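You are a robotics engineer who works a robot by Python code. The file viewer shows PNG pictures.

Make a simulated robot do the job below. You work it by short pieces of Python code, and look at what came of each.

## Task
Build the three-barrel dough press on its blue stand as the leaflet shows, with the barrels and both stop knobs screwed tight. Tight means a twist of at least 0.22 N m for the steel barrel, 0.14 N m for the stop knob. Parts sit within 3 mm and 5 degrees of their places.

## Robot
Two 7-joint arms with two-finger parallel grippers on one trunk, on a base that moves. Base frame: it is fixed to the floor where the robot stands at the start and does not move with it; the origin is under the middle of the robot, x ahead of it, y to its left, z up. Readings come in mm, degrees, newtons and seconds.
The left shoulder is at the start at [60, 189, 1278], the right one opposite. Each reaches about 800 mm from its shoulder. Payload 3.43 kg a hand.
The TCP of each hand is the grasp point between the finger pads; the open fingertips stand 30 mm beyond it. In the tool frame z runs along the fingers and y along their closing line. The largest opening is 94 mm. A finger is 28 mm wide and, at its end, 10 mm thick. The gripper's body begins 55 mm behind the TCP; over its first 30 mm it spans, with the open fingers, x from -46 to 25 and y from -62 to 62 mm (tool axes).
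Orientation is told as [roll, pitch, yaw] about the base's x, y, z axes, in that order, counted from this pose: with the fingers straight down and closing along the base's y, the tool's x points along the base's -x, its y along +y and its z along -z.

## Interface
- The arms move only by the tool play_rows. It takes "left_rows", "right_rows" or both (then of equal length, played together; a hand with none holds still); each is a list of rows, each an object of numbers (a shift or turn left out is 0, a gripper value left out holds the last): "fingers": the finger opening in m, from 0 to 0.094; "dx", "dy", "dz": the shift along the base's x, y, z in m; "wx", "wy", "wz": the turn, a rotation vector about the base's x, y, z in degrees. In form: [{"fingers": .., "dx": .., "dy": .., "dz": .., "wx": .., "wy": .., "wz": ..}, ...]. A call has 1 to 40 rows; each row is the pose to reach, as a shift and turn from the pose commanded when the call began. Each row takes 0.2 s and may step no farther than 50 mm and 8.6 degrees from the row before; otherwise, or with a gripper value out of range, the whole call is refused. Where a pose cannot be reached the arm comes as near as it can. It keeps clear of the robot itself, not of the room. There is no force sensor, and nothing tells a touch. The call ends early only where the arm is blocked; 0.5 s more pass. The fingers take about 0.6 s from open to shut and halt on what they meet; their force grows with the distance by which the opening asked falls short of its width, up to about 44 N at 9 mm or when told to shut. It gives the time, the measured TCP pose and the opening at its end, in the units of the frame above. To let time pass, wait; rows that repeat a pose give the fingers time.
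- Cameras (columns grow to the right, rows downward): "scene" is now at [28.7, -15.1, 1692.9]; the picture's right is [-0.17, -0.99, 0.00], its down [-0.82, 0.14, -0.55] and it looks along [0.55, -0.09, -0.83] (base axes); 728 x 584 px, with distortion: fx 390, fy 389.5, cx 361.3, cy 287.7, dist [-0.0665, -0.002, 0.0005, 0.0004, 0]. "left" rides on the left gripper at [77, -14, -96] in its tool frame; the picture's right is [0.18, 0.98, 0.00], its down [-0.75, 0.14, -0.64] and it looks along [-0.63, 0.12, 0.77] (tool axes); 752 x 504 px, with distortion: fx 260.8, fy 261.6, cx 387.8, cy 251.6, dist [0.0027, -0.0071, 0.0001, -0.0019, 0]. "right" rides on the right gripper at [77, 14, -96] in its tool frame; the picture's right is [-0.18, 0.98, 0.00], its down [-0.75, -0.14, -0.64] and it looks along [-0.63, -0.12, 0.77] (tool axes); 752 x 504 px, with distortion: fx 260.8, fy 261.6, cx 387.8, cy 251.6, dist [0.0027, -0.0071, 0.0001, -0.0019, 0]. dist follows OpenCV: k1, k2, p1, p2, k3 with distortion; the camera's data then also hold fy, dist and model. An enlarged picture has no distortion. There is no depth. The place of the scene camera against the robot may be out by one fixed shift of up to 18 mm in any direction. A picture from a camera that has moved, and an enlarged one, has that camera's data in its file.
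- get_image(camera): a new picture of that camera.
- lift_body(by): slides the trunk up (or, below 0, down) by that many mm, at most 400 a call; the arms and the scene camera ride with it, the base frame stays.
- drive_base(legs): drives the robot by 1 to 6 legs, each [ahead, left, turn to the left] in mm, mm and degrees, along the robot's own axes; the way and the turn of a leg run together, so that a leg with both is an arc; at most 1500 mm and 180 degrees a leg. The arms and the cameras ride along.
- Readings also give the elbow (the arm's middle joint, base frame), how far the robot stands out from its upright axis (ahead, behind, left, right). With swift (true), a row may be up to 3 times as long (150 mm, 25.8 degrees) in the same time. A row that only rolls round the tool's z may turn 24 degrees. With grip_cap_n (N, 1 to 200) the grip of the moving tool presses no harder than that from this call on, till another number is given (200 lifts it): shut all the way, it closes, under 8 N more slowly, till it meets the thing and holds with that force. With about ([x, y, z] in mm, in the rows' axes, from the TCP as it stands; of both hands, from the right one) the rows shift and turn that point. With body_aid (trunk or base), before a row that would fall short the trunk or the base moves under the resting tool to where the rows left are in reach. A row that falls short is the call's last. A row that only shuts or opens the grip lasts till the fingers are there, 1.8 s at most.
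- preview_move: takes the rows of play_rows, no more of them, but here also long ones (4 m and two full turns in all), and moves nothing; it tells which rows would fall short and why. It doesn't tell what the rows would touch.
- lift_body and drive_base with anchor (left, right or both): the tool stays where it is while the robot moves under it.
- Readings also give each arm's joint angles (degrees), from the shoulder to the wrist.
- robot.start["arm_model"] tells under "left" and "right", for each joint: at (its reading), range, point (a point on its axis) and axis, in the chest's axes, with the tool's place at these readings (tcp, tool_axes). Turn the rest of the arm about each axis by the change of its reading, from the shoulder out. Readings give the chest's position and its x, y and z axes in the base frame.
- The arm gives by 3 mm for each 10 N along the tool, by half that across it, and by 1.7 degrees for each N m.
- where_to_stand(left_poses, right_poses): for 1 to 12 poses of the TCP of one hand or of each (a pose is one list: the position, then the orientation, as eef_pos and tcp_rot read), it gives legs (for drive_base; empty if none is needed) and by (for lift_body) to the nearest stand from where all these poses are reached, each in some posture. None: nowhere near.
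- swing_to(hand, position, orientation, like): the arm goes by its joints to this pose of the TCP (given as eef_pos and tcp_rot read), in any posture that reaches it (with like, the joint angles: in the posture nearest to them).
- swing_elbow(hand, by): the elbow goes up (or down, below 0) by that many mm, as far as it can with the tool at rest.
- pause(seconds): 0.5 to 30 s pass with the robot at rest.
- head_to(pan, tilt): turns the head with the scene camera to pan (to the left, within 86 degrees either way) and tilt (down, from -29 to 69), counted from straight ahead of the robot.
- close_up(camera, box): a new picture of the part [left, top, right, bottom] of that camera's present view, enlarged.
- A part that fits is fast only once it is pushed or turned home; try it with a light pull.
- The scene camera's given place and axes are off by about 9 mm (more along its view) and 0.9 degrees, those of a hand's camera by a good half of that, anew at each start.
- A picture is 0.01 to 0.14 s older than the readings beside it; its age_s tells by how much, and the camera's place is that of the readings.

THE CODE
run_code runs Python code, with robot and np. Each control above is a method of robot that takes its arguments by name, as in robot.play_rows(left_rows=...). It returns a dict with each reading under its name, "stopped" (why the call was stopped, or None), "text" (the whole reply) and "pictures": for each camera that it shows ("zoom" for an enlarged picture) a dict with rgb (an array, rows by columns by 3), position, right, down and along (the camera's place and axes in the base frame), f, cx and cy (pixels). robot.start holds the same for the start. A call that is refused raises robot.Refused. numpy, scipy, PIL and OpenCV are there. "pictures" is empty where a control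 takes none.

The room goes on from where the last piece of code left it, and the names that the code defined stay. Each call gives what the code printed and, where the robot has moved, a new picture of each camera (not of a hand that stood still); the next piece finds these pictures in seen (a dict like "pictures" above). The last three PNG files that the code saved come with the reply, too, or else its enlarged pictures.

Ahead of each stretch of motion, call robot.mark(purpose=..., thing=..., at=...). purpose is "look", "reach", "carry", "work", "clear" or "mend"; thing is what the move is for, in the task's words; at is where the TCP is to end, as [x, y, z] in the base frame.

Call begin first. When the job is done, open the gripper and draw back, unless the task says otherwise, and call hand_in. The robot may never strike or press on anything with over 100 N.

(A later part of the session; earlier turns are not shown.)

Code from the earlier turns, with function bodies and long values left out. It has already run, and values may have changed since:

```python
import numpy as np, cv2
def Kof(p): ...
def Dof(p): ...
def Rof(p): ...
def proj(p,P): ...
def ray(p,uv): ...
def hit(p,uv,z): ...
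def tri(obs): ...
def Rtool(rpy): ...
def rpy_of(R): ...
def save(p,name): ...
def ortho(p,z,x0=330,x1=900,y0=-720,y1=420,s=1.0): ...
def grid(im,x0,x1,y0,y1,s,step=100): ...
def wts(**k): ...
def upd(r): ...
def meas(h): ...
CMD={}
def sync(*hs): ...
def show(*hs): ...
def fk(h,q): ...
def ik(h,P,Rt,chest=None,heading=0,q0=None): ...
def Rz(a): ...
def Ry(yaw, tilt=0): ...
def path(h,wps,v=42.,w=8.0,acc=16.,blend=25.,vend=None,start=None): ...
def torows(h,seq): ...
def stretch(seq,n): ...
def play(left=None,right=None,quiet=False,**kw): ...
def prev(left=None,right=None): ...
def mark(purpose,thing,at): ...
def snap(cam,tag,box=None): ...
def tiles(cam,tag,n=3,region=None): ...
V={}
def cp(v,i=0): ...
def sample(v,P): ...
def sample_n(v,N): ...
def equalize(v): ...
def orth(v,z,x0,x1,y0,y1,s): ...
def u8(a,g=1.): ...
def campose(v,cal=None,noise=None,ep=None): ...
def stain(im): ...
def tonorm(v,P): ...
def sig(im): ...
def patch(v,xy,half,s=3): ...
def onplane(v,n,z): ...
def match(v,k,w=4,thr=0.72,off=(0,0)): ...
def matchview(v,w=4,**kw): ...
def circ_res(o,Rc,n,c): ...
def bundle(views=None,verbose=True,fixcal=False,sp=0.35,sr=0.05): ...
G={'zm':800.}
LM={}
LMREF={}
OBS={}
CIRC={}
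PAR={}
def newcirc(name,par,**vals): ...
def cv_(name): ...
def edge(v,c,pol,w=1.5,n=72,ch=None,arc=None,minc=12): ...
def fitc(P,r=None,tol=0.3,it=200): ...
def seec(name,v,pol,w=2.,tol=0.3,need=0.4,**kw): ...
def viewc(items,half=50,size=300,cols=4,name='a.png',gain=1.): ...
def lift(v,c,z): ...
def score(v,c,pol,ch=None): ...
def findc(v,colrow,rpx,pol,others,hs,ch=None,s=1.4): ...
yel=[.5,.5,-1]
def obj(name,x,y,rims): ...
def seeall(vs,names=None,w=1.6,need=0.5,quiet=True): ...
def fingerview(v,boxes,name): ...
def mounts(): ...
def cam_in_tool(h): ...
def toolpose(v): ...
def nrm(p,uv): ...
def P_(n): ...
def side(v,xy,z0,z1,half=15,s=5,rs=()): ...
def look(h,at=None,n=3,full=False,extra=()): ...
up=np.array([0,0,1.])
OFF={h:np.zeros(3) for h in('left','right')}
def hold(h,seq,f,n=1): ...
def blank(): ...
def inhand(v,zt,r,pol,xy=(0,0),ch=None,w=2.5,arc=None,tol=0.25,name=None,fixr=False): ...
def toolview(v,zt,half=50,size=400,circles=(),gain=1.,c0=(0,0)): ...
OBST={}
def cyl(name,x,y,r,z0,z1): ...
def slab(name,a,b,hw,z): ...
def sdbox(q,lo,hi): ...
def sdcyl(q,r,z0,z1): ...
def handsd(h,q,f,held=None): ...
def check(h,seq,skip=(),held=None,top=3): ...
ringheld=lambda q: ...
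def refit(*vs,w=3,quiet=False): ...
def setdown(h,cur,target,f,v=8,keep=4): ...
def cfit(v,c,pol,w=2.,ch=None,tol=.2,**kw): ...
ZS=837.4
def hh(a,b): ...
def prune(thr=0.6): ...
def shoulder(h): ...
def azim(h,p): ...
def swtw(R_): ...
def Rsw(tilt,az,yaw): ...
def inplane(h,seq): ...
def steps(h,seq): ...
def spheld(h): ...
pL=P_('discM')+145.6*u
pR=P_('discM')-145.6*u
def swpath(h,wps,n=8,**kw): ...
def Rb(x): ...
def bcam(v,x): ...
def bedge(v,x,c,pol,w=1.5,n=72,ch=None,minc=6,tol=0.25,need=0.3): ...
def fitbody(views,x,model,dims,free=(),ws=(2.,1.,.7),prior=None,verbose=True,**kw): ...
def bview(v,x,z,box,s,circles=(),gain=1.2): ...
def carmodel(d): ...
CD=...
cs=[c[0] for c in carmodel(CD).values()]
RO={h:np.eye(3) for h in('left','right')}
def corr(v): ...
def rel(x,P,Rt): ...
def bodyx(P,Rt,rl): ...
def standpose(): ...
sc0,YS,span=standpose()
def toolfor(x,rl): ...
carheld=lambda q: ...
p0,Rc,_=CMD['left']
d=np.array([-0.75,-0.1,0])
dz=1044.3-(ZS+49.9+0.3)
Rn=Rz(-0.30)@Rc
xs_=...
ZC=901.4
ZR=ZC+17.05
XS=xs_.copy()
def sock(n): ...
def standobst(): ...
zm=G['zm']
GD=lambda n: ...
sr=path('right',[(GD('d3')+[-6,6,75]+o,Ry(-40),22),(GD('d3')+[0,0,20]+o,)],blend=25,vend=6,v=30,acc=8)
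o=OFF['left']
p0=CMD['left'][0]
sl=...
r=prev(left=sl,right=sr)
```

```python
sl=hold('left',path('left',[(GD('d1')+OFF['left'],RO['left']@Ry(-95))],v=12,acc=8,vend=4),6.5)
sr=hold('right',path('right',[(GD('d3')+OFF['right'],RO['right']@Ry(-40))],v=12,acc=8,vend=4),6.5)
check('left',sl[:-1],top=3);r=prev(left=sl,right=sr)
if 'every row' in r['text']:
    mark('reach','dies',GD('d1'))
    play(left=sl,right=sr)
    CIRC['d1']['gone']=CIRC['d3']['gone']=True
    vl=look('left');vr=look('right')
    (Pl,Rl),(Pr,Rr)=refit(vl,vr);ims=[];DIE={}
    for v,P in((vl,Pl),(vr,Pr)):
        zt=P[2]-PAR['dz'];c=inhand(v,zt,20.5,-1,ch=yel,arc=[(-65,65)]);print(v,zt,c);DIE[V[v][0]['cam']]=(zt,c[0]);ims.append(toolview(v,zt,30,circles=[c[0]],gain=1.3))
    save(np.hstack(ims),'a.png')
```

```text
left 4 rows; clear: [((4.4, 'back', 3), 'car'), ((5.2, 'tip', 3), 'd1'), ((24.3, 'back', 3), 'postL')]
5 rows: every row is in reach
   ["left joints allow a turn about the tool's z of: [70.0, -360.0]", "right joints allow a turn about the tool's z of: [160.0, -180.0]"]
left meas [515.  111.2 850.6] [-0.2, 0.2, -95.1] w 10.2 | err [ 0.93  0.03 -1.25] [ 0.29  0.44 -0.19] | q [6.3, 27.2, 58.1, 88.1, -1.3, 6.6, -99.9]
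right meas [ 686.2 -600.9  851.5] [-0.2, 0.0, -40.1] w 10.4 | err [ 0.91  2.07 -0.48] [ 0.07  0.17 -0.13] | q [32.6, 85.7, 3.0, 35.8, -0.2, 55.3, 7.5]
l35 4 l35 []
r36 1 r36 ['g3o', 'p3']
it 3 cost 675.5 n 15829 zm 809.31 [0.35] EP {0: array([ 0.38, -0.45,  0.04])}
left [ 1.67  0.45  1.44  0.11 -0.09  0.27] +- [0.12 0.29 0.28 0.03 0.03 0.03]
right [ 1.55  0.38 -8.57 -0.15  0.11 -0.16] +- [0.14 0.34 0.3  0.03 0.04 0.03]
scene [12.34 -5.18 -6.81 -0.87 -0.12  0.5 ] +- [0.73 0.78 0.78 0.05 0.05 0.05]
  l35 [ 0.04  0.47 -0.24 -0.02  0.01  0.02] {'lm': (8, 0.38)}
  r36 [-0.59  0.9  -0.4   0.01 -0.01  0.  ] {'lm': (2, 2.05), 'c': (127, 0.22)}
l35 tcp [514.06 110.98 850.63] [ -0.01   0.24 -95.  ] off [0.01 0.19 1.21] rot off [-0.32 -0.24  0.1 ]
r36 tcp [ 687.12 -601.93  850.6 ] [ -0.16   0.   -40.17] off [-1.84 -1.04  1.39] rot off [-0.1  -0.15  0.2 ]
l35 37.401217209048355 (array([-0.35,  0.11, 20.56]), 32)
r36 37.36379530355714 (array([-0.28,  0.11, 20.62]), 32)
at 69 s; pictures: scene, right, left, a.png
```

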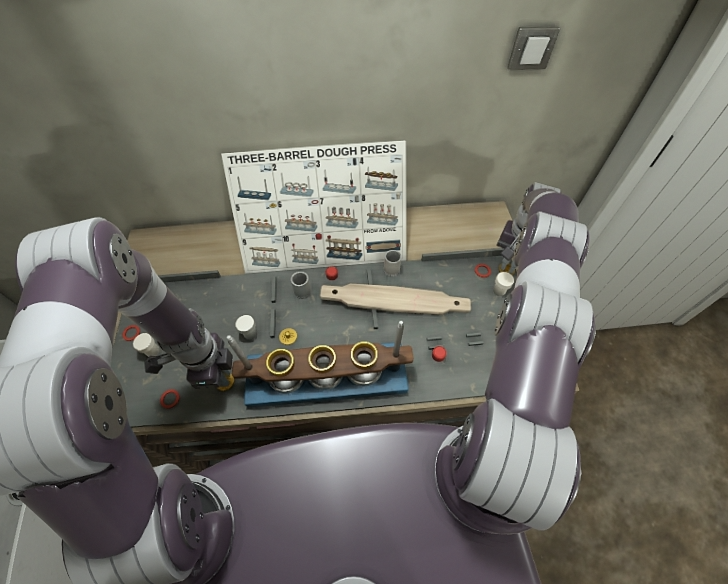

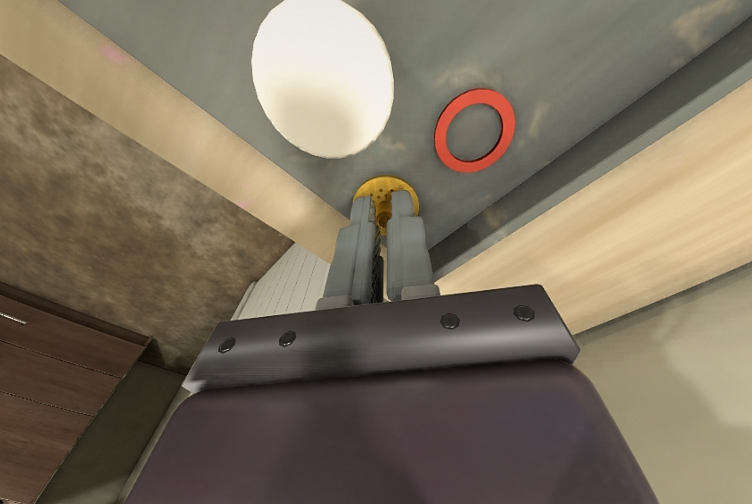

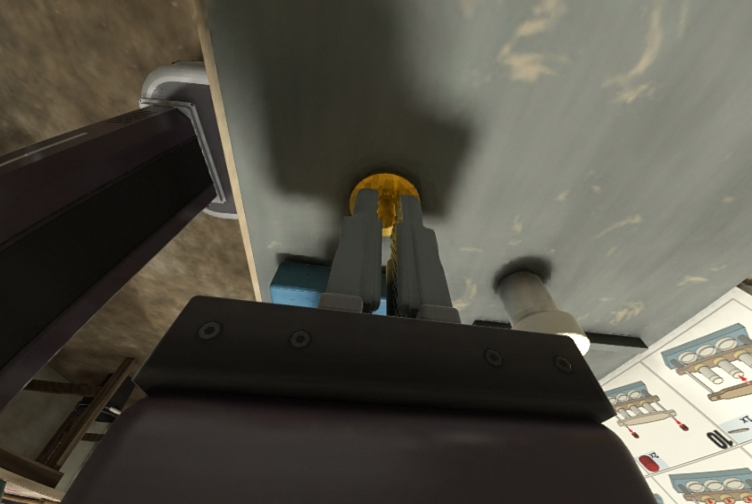

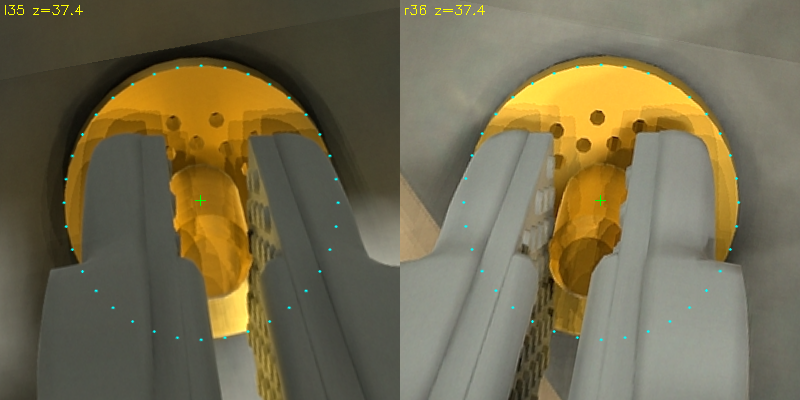

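```python
OBST.pop('d1');OBST.pop('d3')
dieheld=lambda q:sdcyl(q,20.5,37.4,41.3)
TS=np.r_[sock('M'),ZR+5+41.3];o=OFF['left'];p0=CMD['left'][0]
sl=path('left',[(p0+[0,4,55],),([600,135,975]+o,),([600,-70,990]+o,Ry(-45)),(TS+[8,4,20]+o,Ry(-15)),(TS+o,)],blend=35,vend=5)
check('left',sl,held=dieheld,top=5);r=prev(left=sl)
def sockfit(v,names='LMR',w=(1.5,.8)):
    x,_=fitbody([v],XS,carmodel,CD,ws=w,prior=[2,2,.3,.3,.05,.05],need=0.2);return x
if 'every row' in r['text']:
    mark('carry','die',TS)
    play(left=sl)
    vl=look('left');(Pl,Rl),=refit(vl)
    x=sockfit(vl);c=inhand(vl,37.4,20.5,-1,ch=yel,arc=[(-65,65)],w=1.2);print(c,'die',Pl+Rl@[*DIE['left'][1][:2],41.3],'socket',x[:2],sock('M'))
    save(np.hstack([bview(vl,x,17.05,(-35,35,-35,35),7,cs),toolview(vl,37.4,35,490,circles=[DIE['left'][1]])]),'a.png')
```

```text
left 20 rows; clear: [((5.0, 'held', 19), 'sockM'), ((7.1, 'back', 0), 'car'), ((24.3, 'back', 0), 'postL'), ((27.9, 'back', 0), 'SL'), ((33.1, 'held', 1), 'stand')]
20 rows: every row is in reach
   ["left joints allow a turn about the tool's z of: [190.0, -150.0]"]
left meas [ 487.9 -110.1  964.5] [0.0, 0.2, -15.1] w 10.2 | err [ 1.36 -0.6  -1.46] [ 0.05  0.19 -0.1 ] | q [-34.5, 11.6, 49.0, 95.0, 0.2, 24.6, 19.4]
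l37 15 l37 ['g1o', 'g3o', 'd2', 'p1']
it 3 cost 689.6 n 16086 zm 809.34 [0.35] EP {0: array([ 0.31, -0.49,  0.04])}
left [ 1.7   0.5   1.44  0.1  -0.08  0.27] +- [0.12 0.28 0.28 0.03 0.03 0.03]
right [ 1.54  0.43 -8.61 -0.15  0.11 -0.16] +- [0.14 0.34 0.3  0.03 0.03 0.03]
scene [12.37 -5.21 -6.94 -0.87 -0.12  0.5 ] +- [0.73 0.77 0.78 0.05 0.05 0.05]
  l37 [ 1.17  0.67 -0.24 -0.   -0.03  0.06] {'lm': (30, 0.43), 'c': (221, 0.12)}
l37 tcp [ 487.72 -109.95  964.73] [  0.01   0.3  -15.06] off [-1.18  0.45  1.24] rot off [-0.08 -0.29  0.06]
pose [ 486.8  -109.78  901.16   -4.78   -0.01   -0.01] +- [0.04 0.03 0.05 0.02 0.03 0.05] {} rms 0.22
   {'l37': ['Lo:72', 'Li:71', 'Mo:42', 'Mi:32', 'Ro:72', 'Ri:72', 'hL:44', 'hR:42']}
(array([ 1.17, -0.14, 20.14]), 31) die [ 487.88 -109.88  923.43] socket [ 486.8  -109.78] [ 486.53 -109.69]
at 73 s; pictures: scene, left, a.png
```

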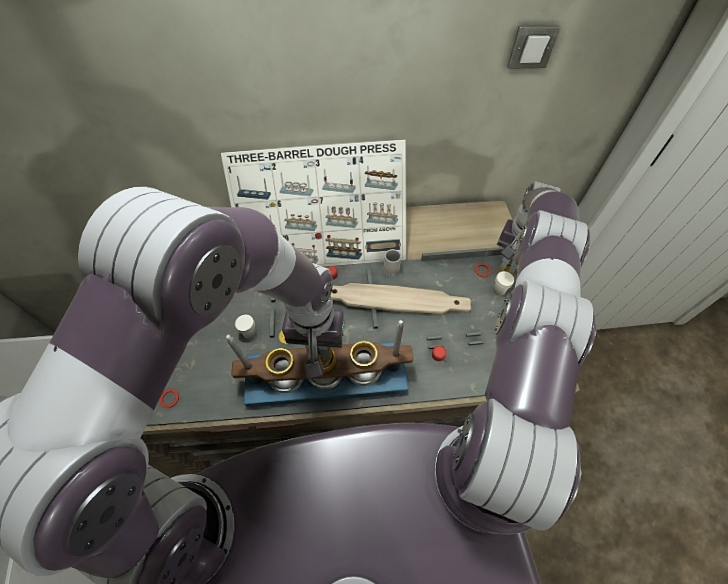

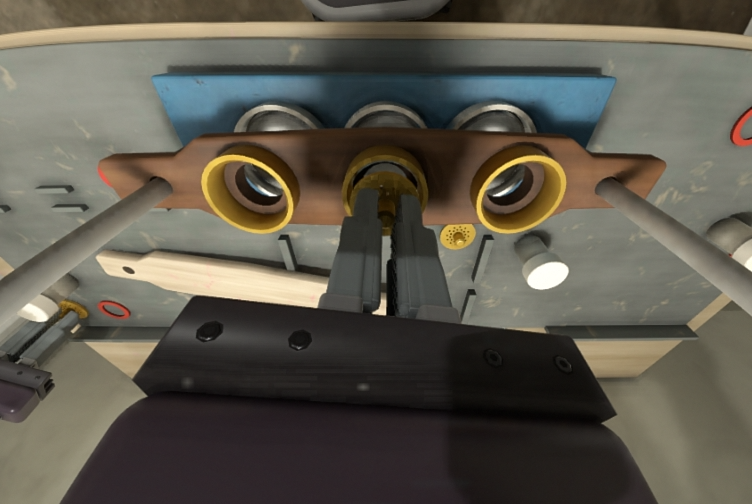

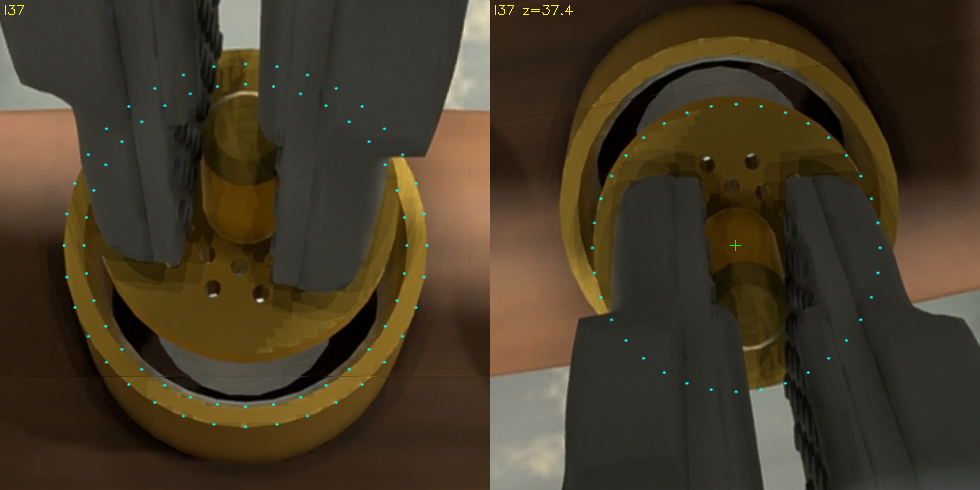

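```python
XS[:2]=(XS[:2]+x[:2])/2
cur=Pl+Rl@[*DIE['left'][1][:2],41.3]
mark('carry','die',[*x[:2],945.3])
play(left=setdown('left',cur,[*x[:2],x[2]+2.8],13.5))
vl=look('left');(Pl,Rl),=refit(vl)
x=sockfit(vl)
save(np.hstack([bview(vl,x,4,(-35,35,-35,35),7,[(0,0,4,20.5),(0,0,19,4)],gain=1.6)]),'a.png')
```

```text
["left joints allow a turn about the tool's z of: [190.0, -150.0]"]
left meas [ 485.7 -111.7  945.8] [0.1, -0.1, -15.1] w 13.0 | err [ 0.24 -2.3  -0.69] [ 0.07 -0.12 -0.1 ] | q [-34.8, 14.0, 50.5, 93.9, -0.3, 21.4, 20.2]
l38 14 l38 ['g3o', 'd2', 'p1']
it 3 cost 701.6 n 16291 zm 809.36 [0.35] EP {0: array([ 0.28, -0.45,  0.04])}
left [ 1.67  0.51  1.44  0.1  -0.09  0.26] +- [0.12 0.28 0.28 0.02 0.03 0.03]
right [ 1.54  0.43 -8.64 -0.15  0.1  -0.16] +- [0.14 0.34 0.3  0.03 0.03 0.03]
scene [12.4  -5.21 -6.98 -0.87 -0.12  0.5 ] +- [0.72 0.77 0.77 0.05 0.05 0.05]
  l38 [ 0.29 -0.45 -0.35 -0.1   0.    0.05] {'lm': (28, 0.41), 'c': (171, 0.11)}
l38 tcp [ 486.53 -110.34  945.48] [  0.08  -0.09 -15.01] off [-1.07  0.94  1.02] rot off [-0.06  0.11  0.01]
pose [ 486.92 -109.8   901.21   -4.79   -0.01    0.03] +- [0.04 0.03 0.04 0.02 0.03 0.09] {} rms 0.43
   {'l38': ['Lo:72', 'Li:70', 'Mo:40', 'Mi:28', 'Ro:72', 'Ri:72', 'hL:42', 'hR:43']}
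at 75 s; pictures: scene, left, a.png
```

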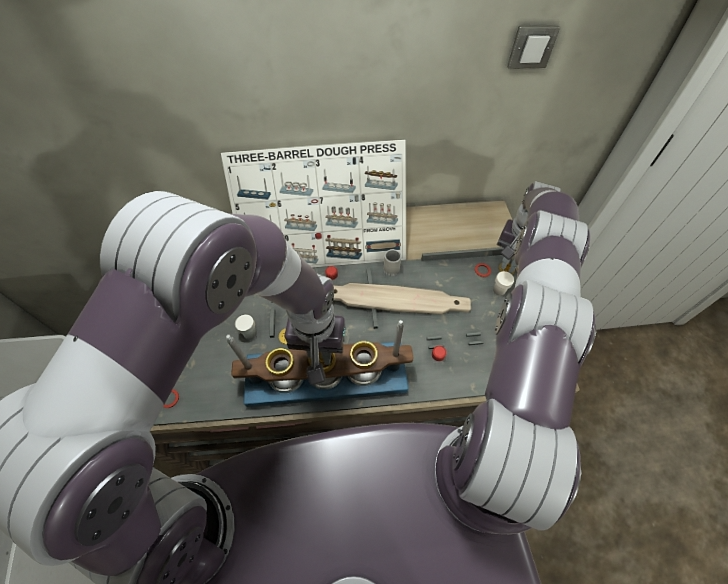

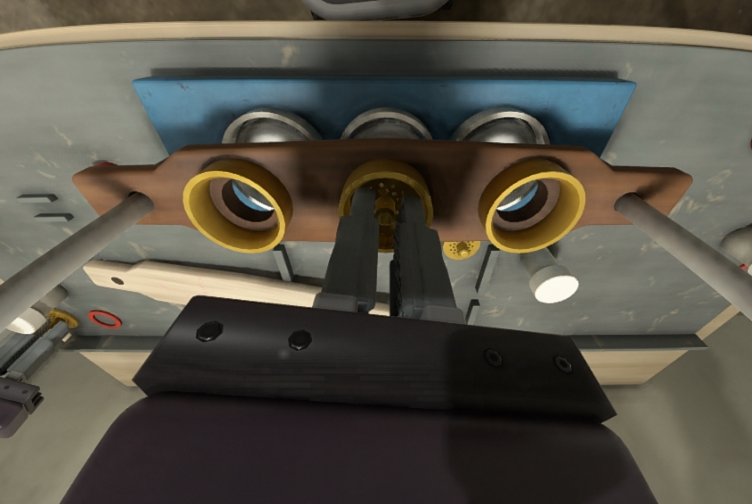

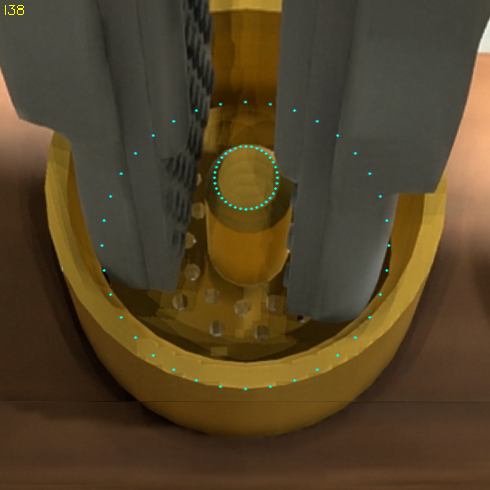

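```python
XS[:2]=x[:2]
cyl('dM',*sock('M'),5.7,ZC,ZC+19)
o=OFF['left'];p0=CMD['left'][0]
sl=path('left',[(p0+[0,0,32],),([590,-60,975]+o,Ry(40),22),(GD('d2')+[0,0,62]+o,Ry(80)),(GD('d2')+[0,0,20]+o,)],blend=20,vend=6)
TS=np.r_[sock('R'),ZR+5+41.3];o=OFF['right'];p0=CMD['right'][0]
sr=path('right',[(p0+[-3,3,75],),([620,-400,985]+o,Ry(-65)),([585,-183,990]+o,Ry(-90+YS)),(TS+[10,8,20]+o,),(TS+o,)],blend=35,vend=5,v=40)
check('left',sl,top=4);check('right',sr,held=dieheld,top=4);hh(sl,sr);print(steps('left',sl));r=prev(left=sl,right=sr);blank()
```

```text
left 19 rows; clear: [((-0.2, 'tip', 0), 'sockM'), ((0.4, 'tip', 0), 'dM'), ((13.6, 'tip', 18), 'd2'), ((16.9, 'tip', 0), 'car')]
right 21 rows; clear: [((5.0, 'held', 20), 'sockR'), ((11.4, 'back', 20), 'postR'), ((22.0, 'held', 20), 'car'), ((22.3, 'held', 0), 'g3')]
hands gap 1.6
(np.float64(18.2), np.float64(7.7))
21 rows: every row is in reach
at 75 s; pictures: scene, z.png
```

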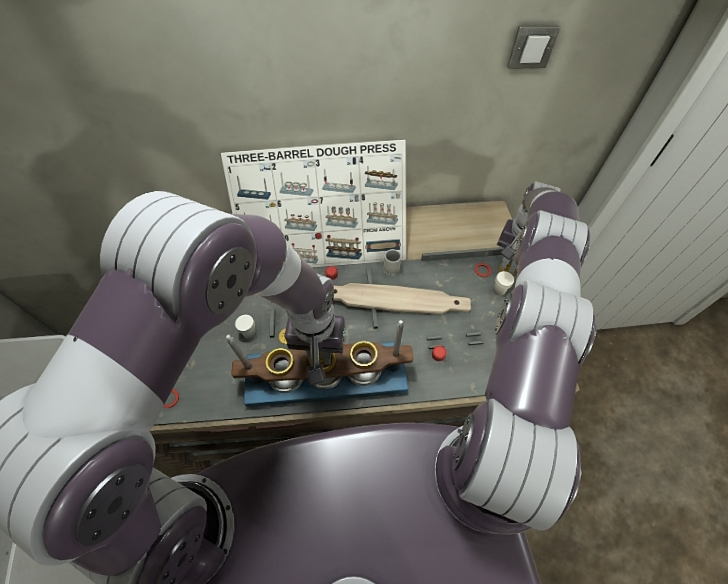

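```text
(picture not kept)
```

```python
sr=path('right',[(p0+[-3,3,75],),([560,-390,1075]+o,Ry(-75)),(TS+[6,-12,140]+o,Ry(-90+YS)),(TS+[0,3,100]+o,),(TS+o,)],blend=25,vend=5,v=42)
check('right',sr,held=dieheld,top=4);hh(sl,sr);r=prev(left=sl,right=sr);blank()
```

```text
right 23 rows; clear: [((5.0, 'held', 22), 'sockR'), ((11.4, 'back', 22), 'postR'), ((22.0, 'held', 22), 'car'), ((22.3, 'held', 0), 'g3')]
hands gap 45.8
23 rows: every row is in reach
at 75 s; pictures: scene, z.png
```

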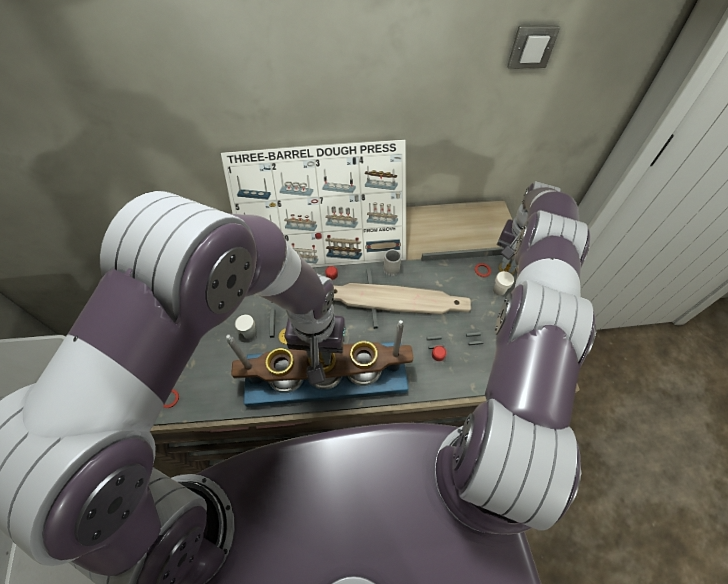

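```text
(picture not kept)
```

```python
mark('carry','die',TS)
play(left=sl,right=sr)
vl=look('left');vr=look('right');(Pl,Rl),(Pr,Rr)=refit(vl,vr)
x=sockfit(vr);print('die',Pr+Rr@[*DIE['right'][1][:2],41.3],'socket',x[:3]+Rb(x)@[0,-CD['pitch'],0],sock('R'),'d2',P_('d2'))
save(np.hstack([bview(vr,x,17.05,(-35,35,-117,35),6,cs+[(0,0,4,20.5),(0,0,19,4)]),toolview(vr,37.4,35,420,circles=[DIE['right'][1]])]),'a.png')
```

```text
["left joints allow a turn about the tool's z of: [260.0, -70.0]", "right joints allow a turn about the tool's z of: [50.0, -290.0]"]
left meas [597.7 -34.5 871.4] [0.0, 0.1, 80.0] w 21.3 | err [ 1.16 -0.69 -0.48] [-0.1   0.02 -0.  ] | q [-16.3, 37.6, 45.0, 74.2, 0.1, 23.2, 96.3]
right meas [ 479.9 -191.6  964.4] [-0.1, 0.1, -94.9] w 10.4 | err [ 1.7   0.8  -1.74] [ 0.11  0.09 -0.11] | q [-22.2, 13.8, 38.1, 113.8, 0.3, 14.2, 116.6]
l39 4 l39 ['d2']
r40 13 r40 ['b2o', 'b2i']
it 6 cost 719.0 n 16518 zm 809.39 [0.35] EP {0: array([ 0.24, -0.48,  0.03])}
left [ 1.62  0.57  1.42  0.1  -0.09  0.26] +- [0.12 0.28 0.28 0.02 0.03 0.03]
right [ 1.55  0.39 -8.72 -0.18  0.11 -0.17] +- [0.13 0.33 0.3  0.03 0.03 0.03]
scene [12.52 -5.25 -6.98 -0.87 -0.12  0.51] +- [0.72 0.77 0.77 0.05 0.05 0.05]
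  l39 [ 0.89  0.95  0.56  0.01 -0.01 -0.01] {'lm': (8, 0.16), 'c': (44, 0.13)}
  r40 [-0.21  0.07  0.77 -0.08  0.    0.08] {'lm': (26, 0.4), 'c': (137, 0.07)}
l39 tcp [597.04 -33.12 870.46] [ 0.01  0.04 80.  ] off [-0.5  -0.69  1.43] rot off [ 0.03 -0.01  0.  ]
r40 tcp [ 478.74 -191.32  965.66] [  0.     0.03 -94.78] off [-0.54 -1.09  0.48] rot off [-0.03  0.   -0.01]
pose [ 486.57 -109.88  901.28   -4.77    0.     -0.  ] +- [0.06 0.06 0.18 0.05 0.05 0.05] {} rms 0.17
   {'r40': ['Mo:47', 'Mi:49', 'Ro:45', 'Ri:41']}
die [ 478.83 -191.59  924.36] socket [ 479.77 -191.45  901.27] [ 480.04 -191.36] d2 [597.61 -34.8 ]
at 80 s; pictures: scene, right, left, a.png
```

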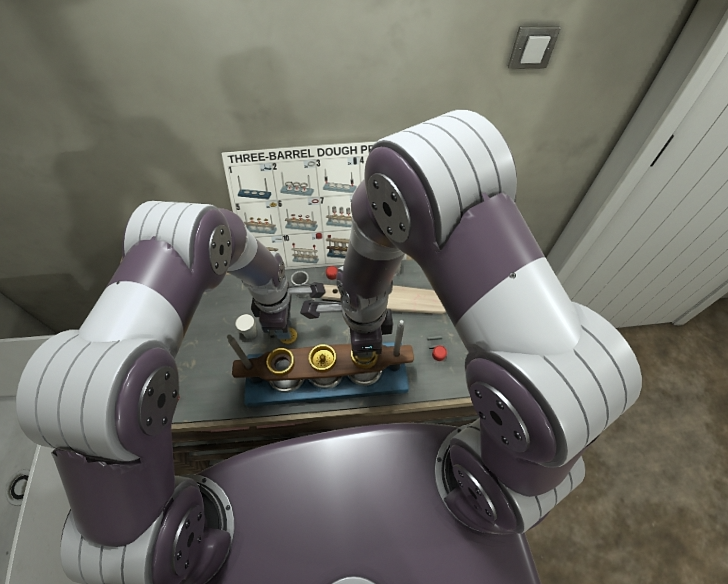

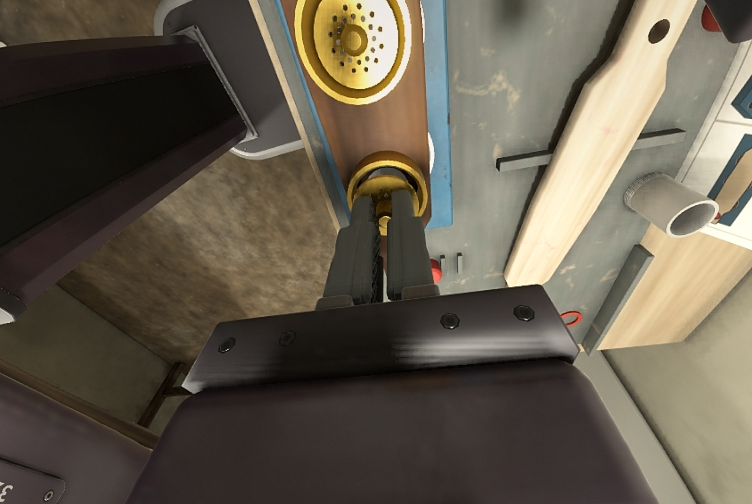

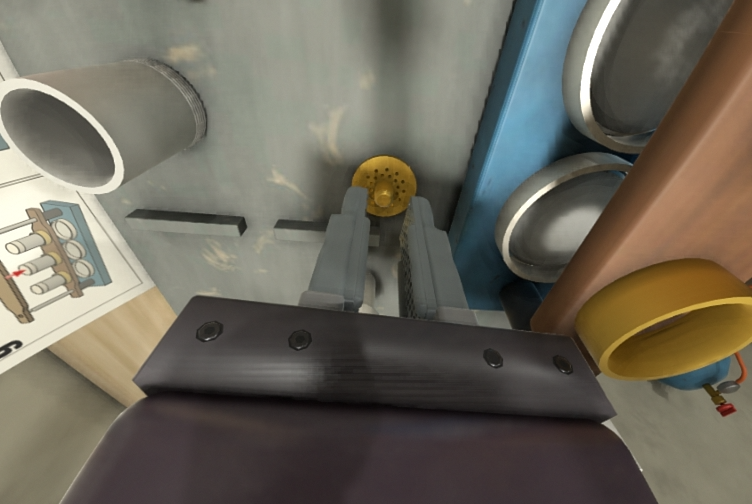

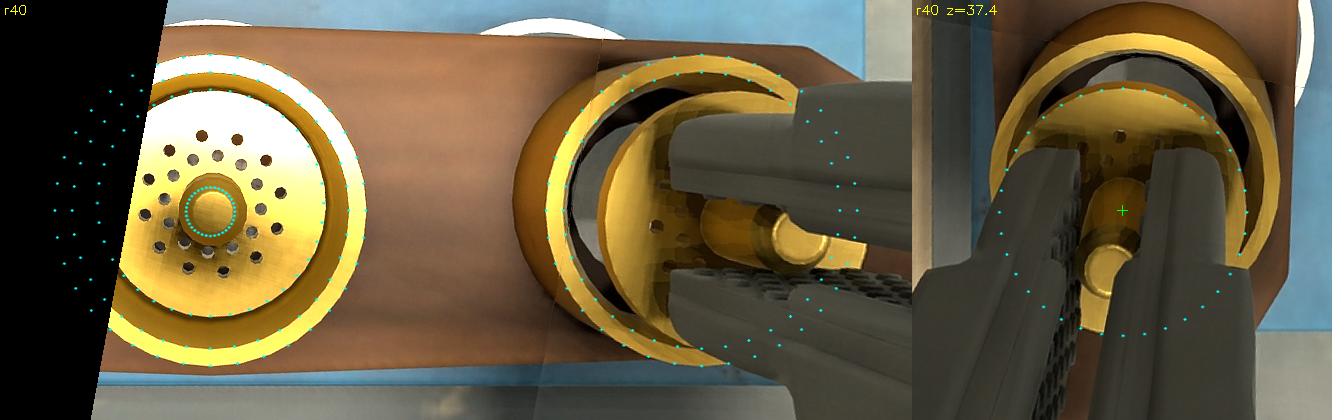

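```python
def both(sl,sr):
    n=max(len(sl),len(sr));return dict(left=stretch(sl[:-1],n-1)+sl[-1:],right=stretch(sr[:-1],n-1)+sr[-1:])
t=x[:3]+Rb(x)@[0,-CD['pitch'],2.8]
sr=setdown('right',Pr+Rr@[*DIE['right'][1][:2],41.3],t,13.5)
sl=hold('left',path('left',[(GD('d2')+OFF['left'],RO['left']@Ry(80))],v=12,acc=8,vend=4),6.5)
check('left',sl[:-1],top=3)
mark('carry','die',t+[0,0,41.3])
play(**both(sl,sr))
CIRC['d2']['gone']=True
vl=look('left');vr=look('right');(Pl,Rl),(Pr,Rr)=refit(vl,vr)
x=sockfit(vr);zt=Pl[2]-PAR['dz'];c=inhand(vl,zt,20.5,-1,ch=yel,arc=[(-65,65)]);print(zt,c,Rl.T@(np.r_[P_('d2'),PAR['dz']]-Pl));DIE['left']=(zt,c[0])
y=-CD['pitch']
save(np.hstack([bview(vr,x,4,(-35,35,y-35,y+35),6,[(0,y,4,20.5),(0,y,19,4)],gain=1.3),toolview(vl,zt,35,420,circles=[c[0]])]),'a.png')
```

```text
left 4 rows; clear: [((5.1, 'tip', 1), 'd2'), ((9.4, 'body', 3), 'car'), ((15.2, 'body', 1), 'sockL')]
   ["left joints allow a turn about the tool's z of: [260.0, -70.0]", "right joints allow a turn about the tool's z of: [50.0, -290.0]"]
left meas [597.9 -33.2 851.1] [0.1, 0.1, 80.0] w 10.4 | err [ 0.79  2.28 -1.21] [-0.12  0.13 -0.  ] | q [-16.4, 41.1, 45.0, 71.9, 0.2, 21.9, 96.4]
right meas [ 481.  -192.1  944.8] [0.0, 0.1, -94.8] w 13.3 | err [ 1.86  0.17 -1.05] [ 0.1  -0.01 -0.01] | q [-21.9, 16.9, 39.8, 111.9, 0.5, 11.3, 116.2]
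l41 4 l41 ['b1i']
r42 9 r42 ['g3o', 'b2o', 'b2i']
it 4 cost 732.4 n 16776 zm 809.41 [0.35] EP {0: array([ 0.24, -0.51,  0.03])}
left [ 1.61  0.55  1.44  0.1  -0.09  0.26] +- [0.12 0.28 0.28 0.02 0.03 0.03]
right [ 1.58  0.39 -8.72 -0.17  0.12 -0.18] +- [0.13 0.33 0.29 0.03 0.03 0.03]
scene [12.52 -5.33 -6.93 -0.88 -0.13  0.51] +- [0.72 0.76 0.77 0.05 0.05 0.05]
  l41 [ 0.12 -0.24 -0.89 -0.    0.01 -0.01] {'lm': (8, 0.47), 'c': (37, 0.1)}
  r42 [ 0.29 -0.09 -0.05  0.01 -0.02  0.1 ] {'lm': (18, 0.5), 'c': (183, 0.06)}
l41 tcp [597.44 -34.21 851.36] [ 0.06  0.07 80.05] off [-0.33 -1.27  0.96] rot off [ 0.09 -0.08 -0.05]
r42 tcp [ 479.81 -192.23  945.52] [ -0.14  -0.   -94.85] off [-0.67 -0.04  0.33] rot off [-0.01 -0.14  0.06]
pose [ 486.83 -109.75  901.43   -4.8    -0.     -0.  ] +- [0.06 0.06 0.15 0.05 0.05 0.05] {} rms 0.19
   {'r42': ['Mo:45', 'Mi:47', 'Ro:46', 'Ri:45']}
38.02110706024587 (array([ 0.26,  0.16, 20.59]), 32) [ 0.49 -0.29 38.02]
at 82 s; pictures: scene, right, left, a.png
```

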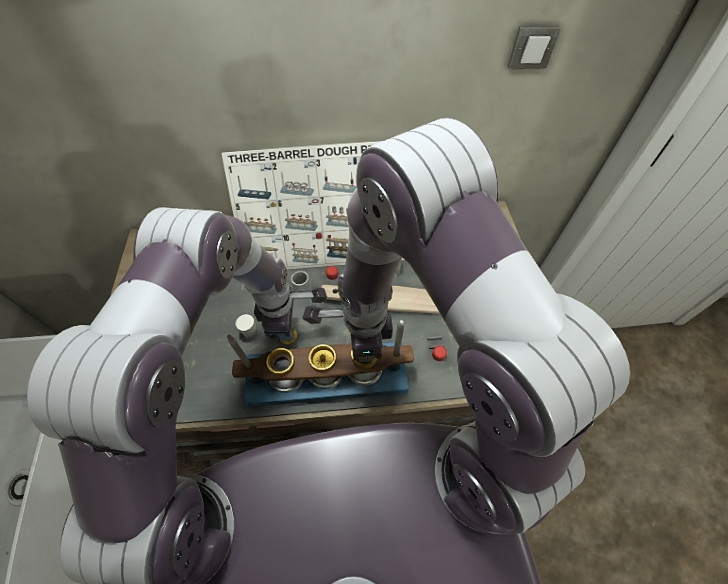

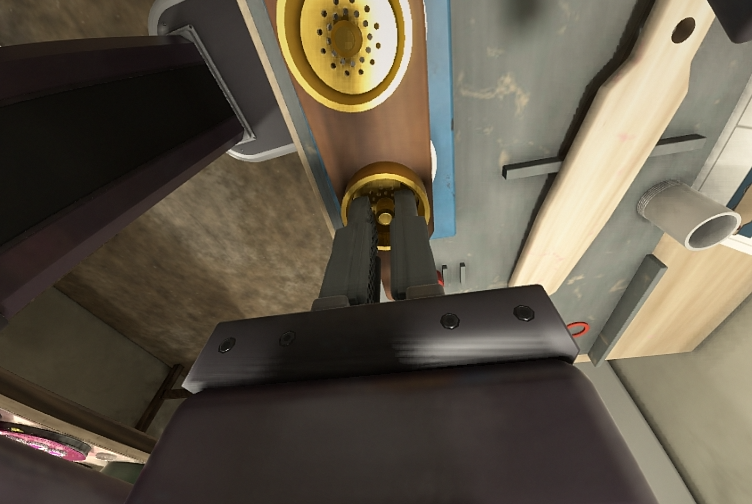

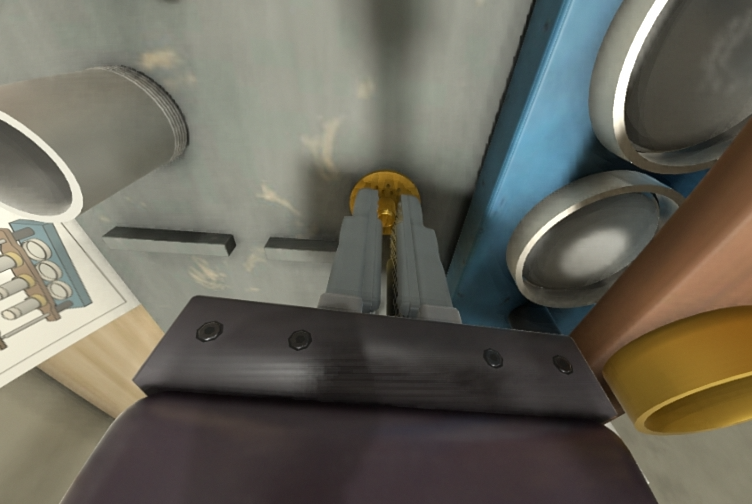

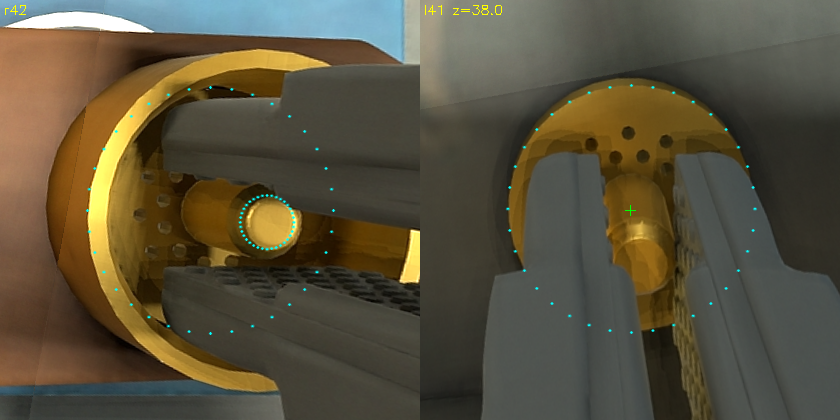

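```python
OBST.pop('d2');cyl('dR',*sock('R'),5.7,ZC,ZC+19)
GG=lambda n:np.r_[P_(n),G['zm']+30.3]
o=OFF['right'];p0=CMD['right'][0]
sr=path('right',[(p0+[0,2,40],),(p0+[2,2,145],),([560,-390,1070]+o,Ry(-75),50),(GG('g3')+[-4,4,95]+o,Ry(-45)),(GG('g3')+[0,0,15]+o,)],blend=25,vend=6,v=44)
zt=DIE['left'][0];TS=np.r_[sock('L'),ZR+5+zt+3.9];o=OFF['left'];p0=CMD['left'][0]
sl=path('left',[(p0+[0,0,135],),(TS+[12,-6,22]+o,Ry(90+YS)),(TS+o,)],blend=30,vend=5,v=24,acc=4)
check('left',sl,held=dieheld,top=4);check('right',sr,top=5);hh(sl,sr);r=prev(left=sl,right=sr);blank()
```

```text
left 16 rows; clear: [((5.6, 'held', 15), 'sockL'), ((9.9, 'body', 0), 'car'), ((12.7, 'back', 15), 'postL'), ((25.2, 'finger', 0), 'stand')]
right 21 rows; clear: [((-0.1, 'tip', 0), 'sockR'), ((0.9, 'tip', 0), 'dR'), ((3.2, 'finger', 18), 'p3'), ((10.6, 'back', 0), 'postR'), ((12.9, 'tip', 20), 'g3')]
hands gap 43.9
21 rows: every row is in reach
at 82 s; pictures: scene, z.png
```

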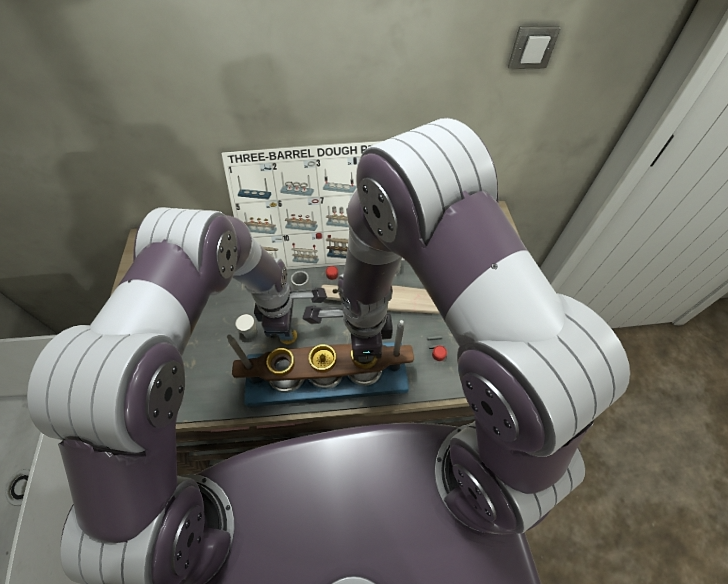

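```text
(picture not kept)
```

```python
o=OFF['right'];p0=CMD['right'][0]
sr=path('right',[(p0+[0,2,40],),(p0+[2,3,145],),([560,-390,1070]+o,Ry(-65),49),(GG('g3')+[-4,4,95]+o,Ry(-20)),(GG('g3')+[0,0,15]+o,)],blend=25,vend=6,v=44)
check('right',sr,top=5);r=prev(left=sl,right=sr)
if 'every row' in r['text']:
    mark('carry','die',TS)
    play(left=sl,right=sr)
    vl=look('left');vr=look('right');(Pl,Rl),(Pr,Rr)=refit(vl,vr)
    x=sockfit(vl);y=CD['pitch'];print('die',Pl+Rl@[*DIE['left'][1][:2],zt+3.9],'socket',x[:3]+Rb(x)@[0,y,0],'g3',P_('g3'),PAR['gz'],G['zm'])
    save(np.hstack([bview(vl,x,17.05,(-35,35,-35,117),6,cs),toolview(vl,zt,35,420,circles=[DIE['left'][1]])]),'a.png')
    viewc([(vr,cv_('g3o'),'',30)],cols=1,size=400,name='b.png')
```

```text
right 21 rows; clear: [((-0.0, 'tip', 0), 'sockR'), ((0.9, 'tip', 0), 'dR'), ((10.6, 'back', 0), 'postR'), ((12.7, 'tip', 20), 'g3'), ((17.0, 'tip', 0), 'car')]
21 rows: every row is in reach
   ["left joints allow a turn about the tool's z of: [270.0, -60.0]", "right joints allow a turn about the tool's z of: [180.0, -160.0]"]
left meas [495.6 -30.4 966. ] [0.0, -0.1, 84.9] w 10.4 | err [ 2.13 -0.9  -0.33] [ 0.1  -0.01 -0.31] | q [-21.2, 7.2, 50.2, 102.4, -0.2, 20.0, 106.5]
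right meas [ 697.1 -540.   853.8] [0.0, 0.3, -20.3] w 49.3 | err [ 2.46 -0.39 -1.24] [ 0.1   0.28 -0.3 ] | q [26.4, 75.0, 11.1, 46.1, -0.1, 48.0, -6.1]
l43 6 l43 []
r44 4 r44 ['g3o', 'p3']
it 5 cost 791.5 n 16901 zm 809.38 [0.34] EP {0: array([ 0.24, -0.57,  0.03])}
left [ 1.55  0.58  1.47  0.1  -0.09  0.25] +- [0.12 0.27 0.27 0.02 0.03 0.03]
right [ 1.52  0.34 -8.69 -0.17  0.13 -0.18] +- [0.13 0.32 0.29 0.03 0.03 0.03]
scene [12.55 -5.3  -6.87 -0.87 -0.13  0.5 ] +- [0.72 0.76 0.76 0.05 0.05 0.05]
  l43 [ 0.62  1.44  0.81  0.04 -0.01 -0.01] {'lm': (12, 0.27)}
  r44 [-1.36 -0.21 -0.48 -0.03  0.03 -0.04] {'lm': (8, 1.04), 'c': (93, 0.63)}
l43 tcp [494.14 -30.01 965.19] [-0.06 -0.07 84.94] off [-0.67  0.51  1.14] rot off [-0.06  0.06  0.27]
r44 tcp [ 696.23 -538.45  854.13] [ -0.04   0.3  -20.29] off [-1.59 -1.16  0.91] rot off [-0.07 -0.29  0.29]
pose [ 486.63 -109.77  901.27   -4.79   -0.      0.  ] +- [0.05 0.07 0.19 0.05 0.05 0.05] {} rms 0.2
   {'l43': ['Lo:45', 'Li:46', 'Mo:43', 'Mi:45']}
die [494.   -30.21 923.27] socket [493.46 -28.2  901.26] g3 [ 695.44 -539.56] 812.1342445221602 809.3849974473328
at 88 s; pictures: scene, right, left, a.png, b.png
```

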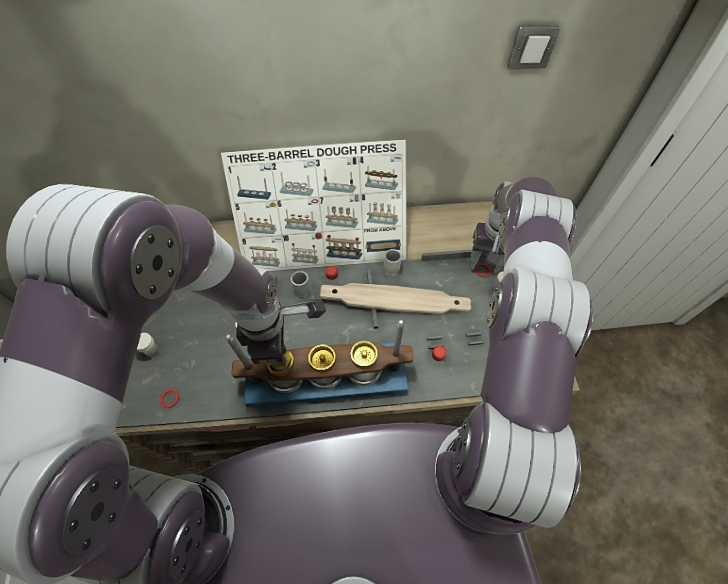

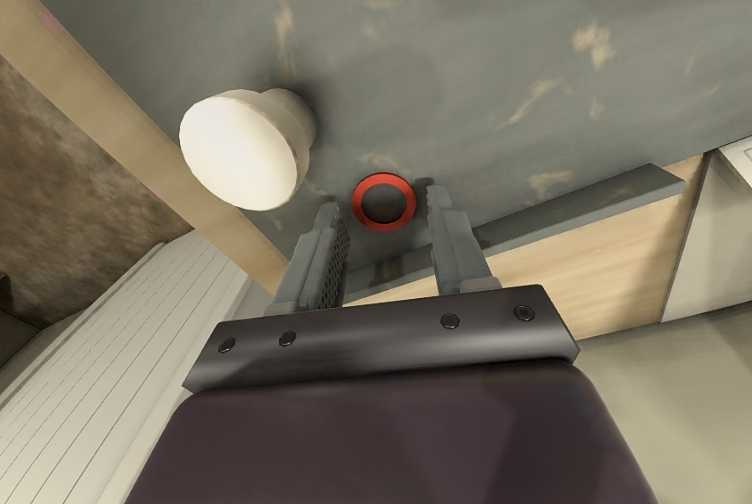

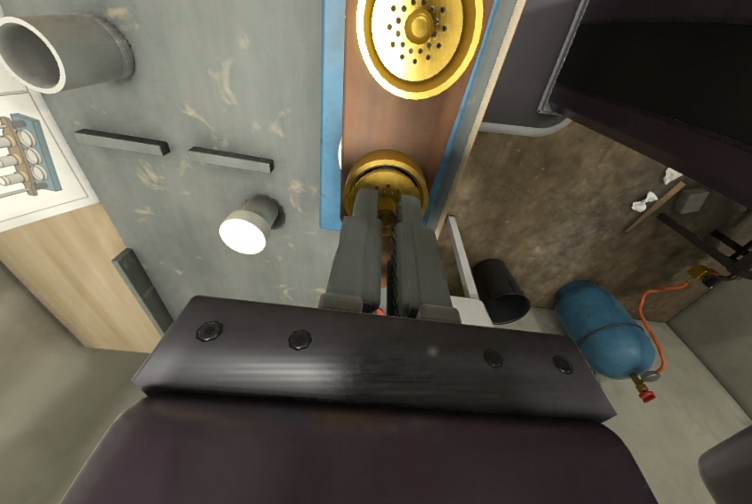

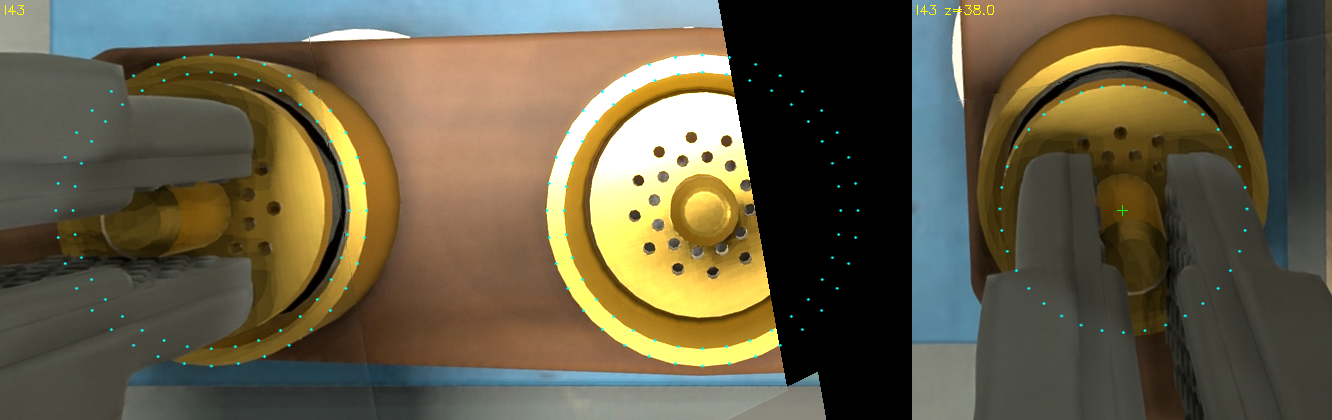

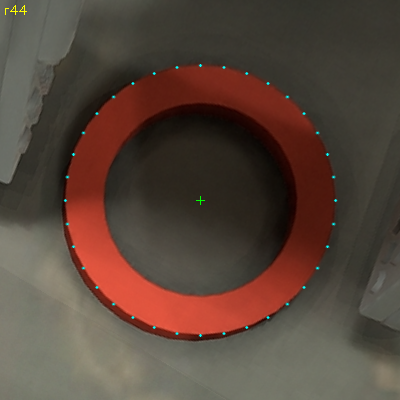

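```python
def resid(v):
    o,Rc=campose(v);out={}
    for k,n in OBS.get(v,{}).items(): out[k]=(onplane(v,n,G['zm'])[0][:2]-LM[k]).round(2).tolist()
    for n,c in CIRC.items():
        if v in c['obs']:
            p=cv_(n);r=circ_res(o,Rc,c['obs'][v],p)*np.linalg.norm(p[:3]-o);out[n]=(round(r.mean(),2),round(r.std(),2))
    print(v,out)
resid(vr);resid('r36');resid('r34')
def prune(thr=0.5,cthr=0.22):
    for v in OBS:
        o,Rc=campose(v)
        for k in list(OBS[v]):
            if LMREF[k][0]==v: continue
            q=onplane(v,OBS[v][k],G['zm'])[0];d=q-o;s=abs(d[2])/np.linalg.norm(d)
            if np.linalg.norm(q[:2]-LM[k])*s>thr*(1.3 if v[0]=='s' else 1): OBS[v].pop(k);print('drop',v,k,end=';')
        for n,c in CIRC.items():
            if v in c['obs']:
                p=cv_(n);r=circ_res(o,Rc,c['obs'][v],p)*np.linalg.norm(p[:3]-o)
                if np.sqrt(np.mean(r*r))>cthr*(1.5 if v[0]=='s' else 1): c['obs'].pop(v);print('drop',v,n,end=';')
prune();bundle(verbose=[vl,vr]);Pl,Rl=corr(vl);Pr,Rr=corr(vr);resid(vr);print(P_('g3'),PAR['gz'],G['zm']);blank()
```

```text
r44 {27: [-0.14, -0.08], 28: [-0.08, -0.01], 29: [0.01, 0.01], 30: [0.68, 0.11], 'g3o': (np.float64(-0.03), np.float64(0.07)), 'p3': (np.float64(-0.42), np.float64(0.47))}
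r36 {30: [0.28, 0.64], 'g3o': (np.float64(-0.03), np.float64(0.12)), 'p3': (np.float64(0.05), np.float64(0.1))}
r34 {30: [0.3, 0.66], 'g3o': (np.float64(-0.03), np.float64(0.07)), 'd3': (np.float64(-0.02), np.float64(0.05)), 'p3': (np.float64(-0.01), np.float64(0.05))}
drop l0 16;drop l0 discM;drop l0 discR;drop l0 d1;drop l0 sp2;drop r0 p2;drop r3 30;drop r5 p3;drop r13 30;drop r19 g2o;drop s30 8;drop s30 13;drop s30 27;drop s30 31;drop s30 32;drop s30 35;drop s32 34;drop s32 37;drop s32 38;drop s32 40;drop s32 b2i;drop r34 30;drop r36 30;drop r44 30;drop r44 p3;it 3 cost 561.7 n 16394 zm 809.38 [0.34] EP {0: array([ 0.23, -0.57,  0.03])}
left [ 1.55  0.58  1.44  0.1  -0.08  0.25] +- [0.12 0.27 0.27 0.02 0.03 0.03]
right [ 1.5   0.29 -8.74 -0.19  0.14 -0.17] +- [0.13 0.32 0.29 0.03 0.03 0.03]
scene [12.7  -5.09 -6.98 -0.86 -0.14  0.49] +- [0.72 0.77 0.76 0.05 0.05 0.05]
  l43 [ 0.61  1.42  0.85  0.04 -0.02 -0.  ] {'lm': (12, 0.28)}
  r44 [-1.32 -0.32 -0.5   0.    0.   -0.03] {'lm': (6, 0.26), 'c': (43, 0.17)}
l43 tcp [494.13 -30.04 965.23] [-0.06 -0.07 84.94] off [-0.66  0.54  1.1 ] rot off [-0.06  0.07  0.27]
r44 tcp [ 696.27 -538.56  854.12] [  0.     0.28 -20.27] off [-1.63 -1.05  0.92] rot off [-0.1  -0.26  0.27]
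r44 {27: [-0.08, -0.02], 28: [-0.09, -0.01], 29: [0.02, 0.02], 'g3o': (np.float64(-0.04), np.float64(0.06))}
[ 695.49 -539.56] 812.1969911562104 809.376941851721
at 88 s; pictures: z.png
```

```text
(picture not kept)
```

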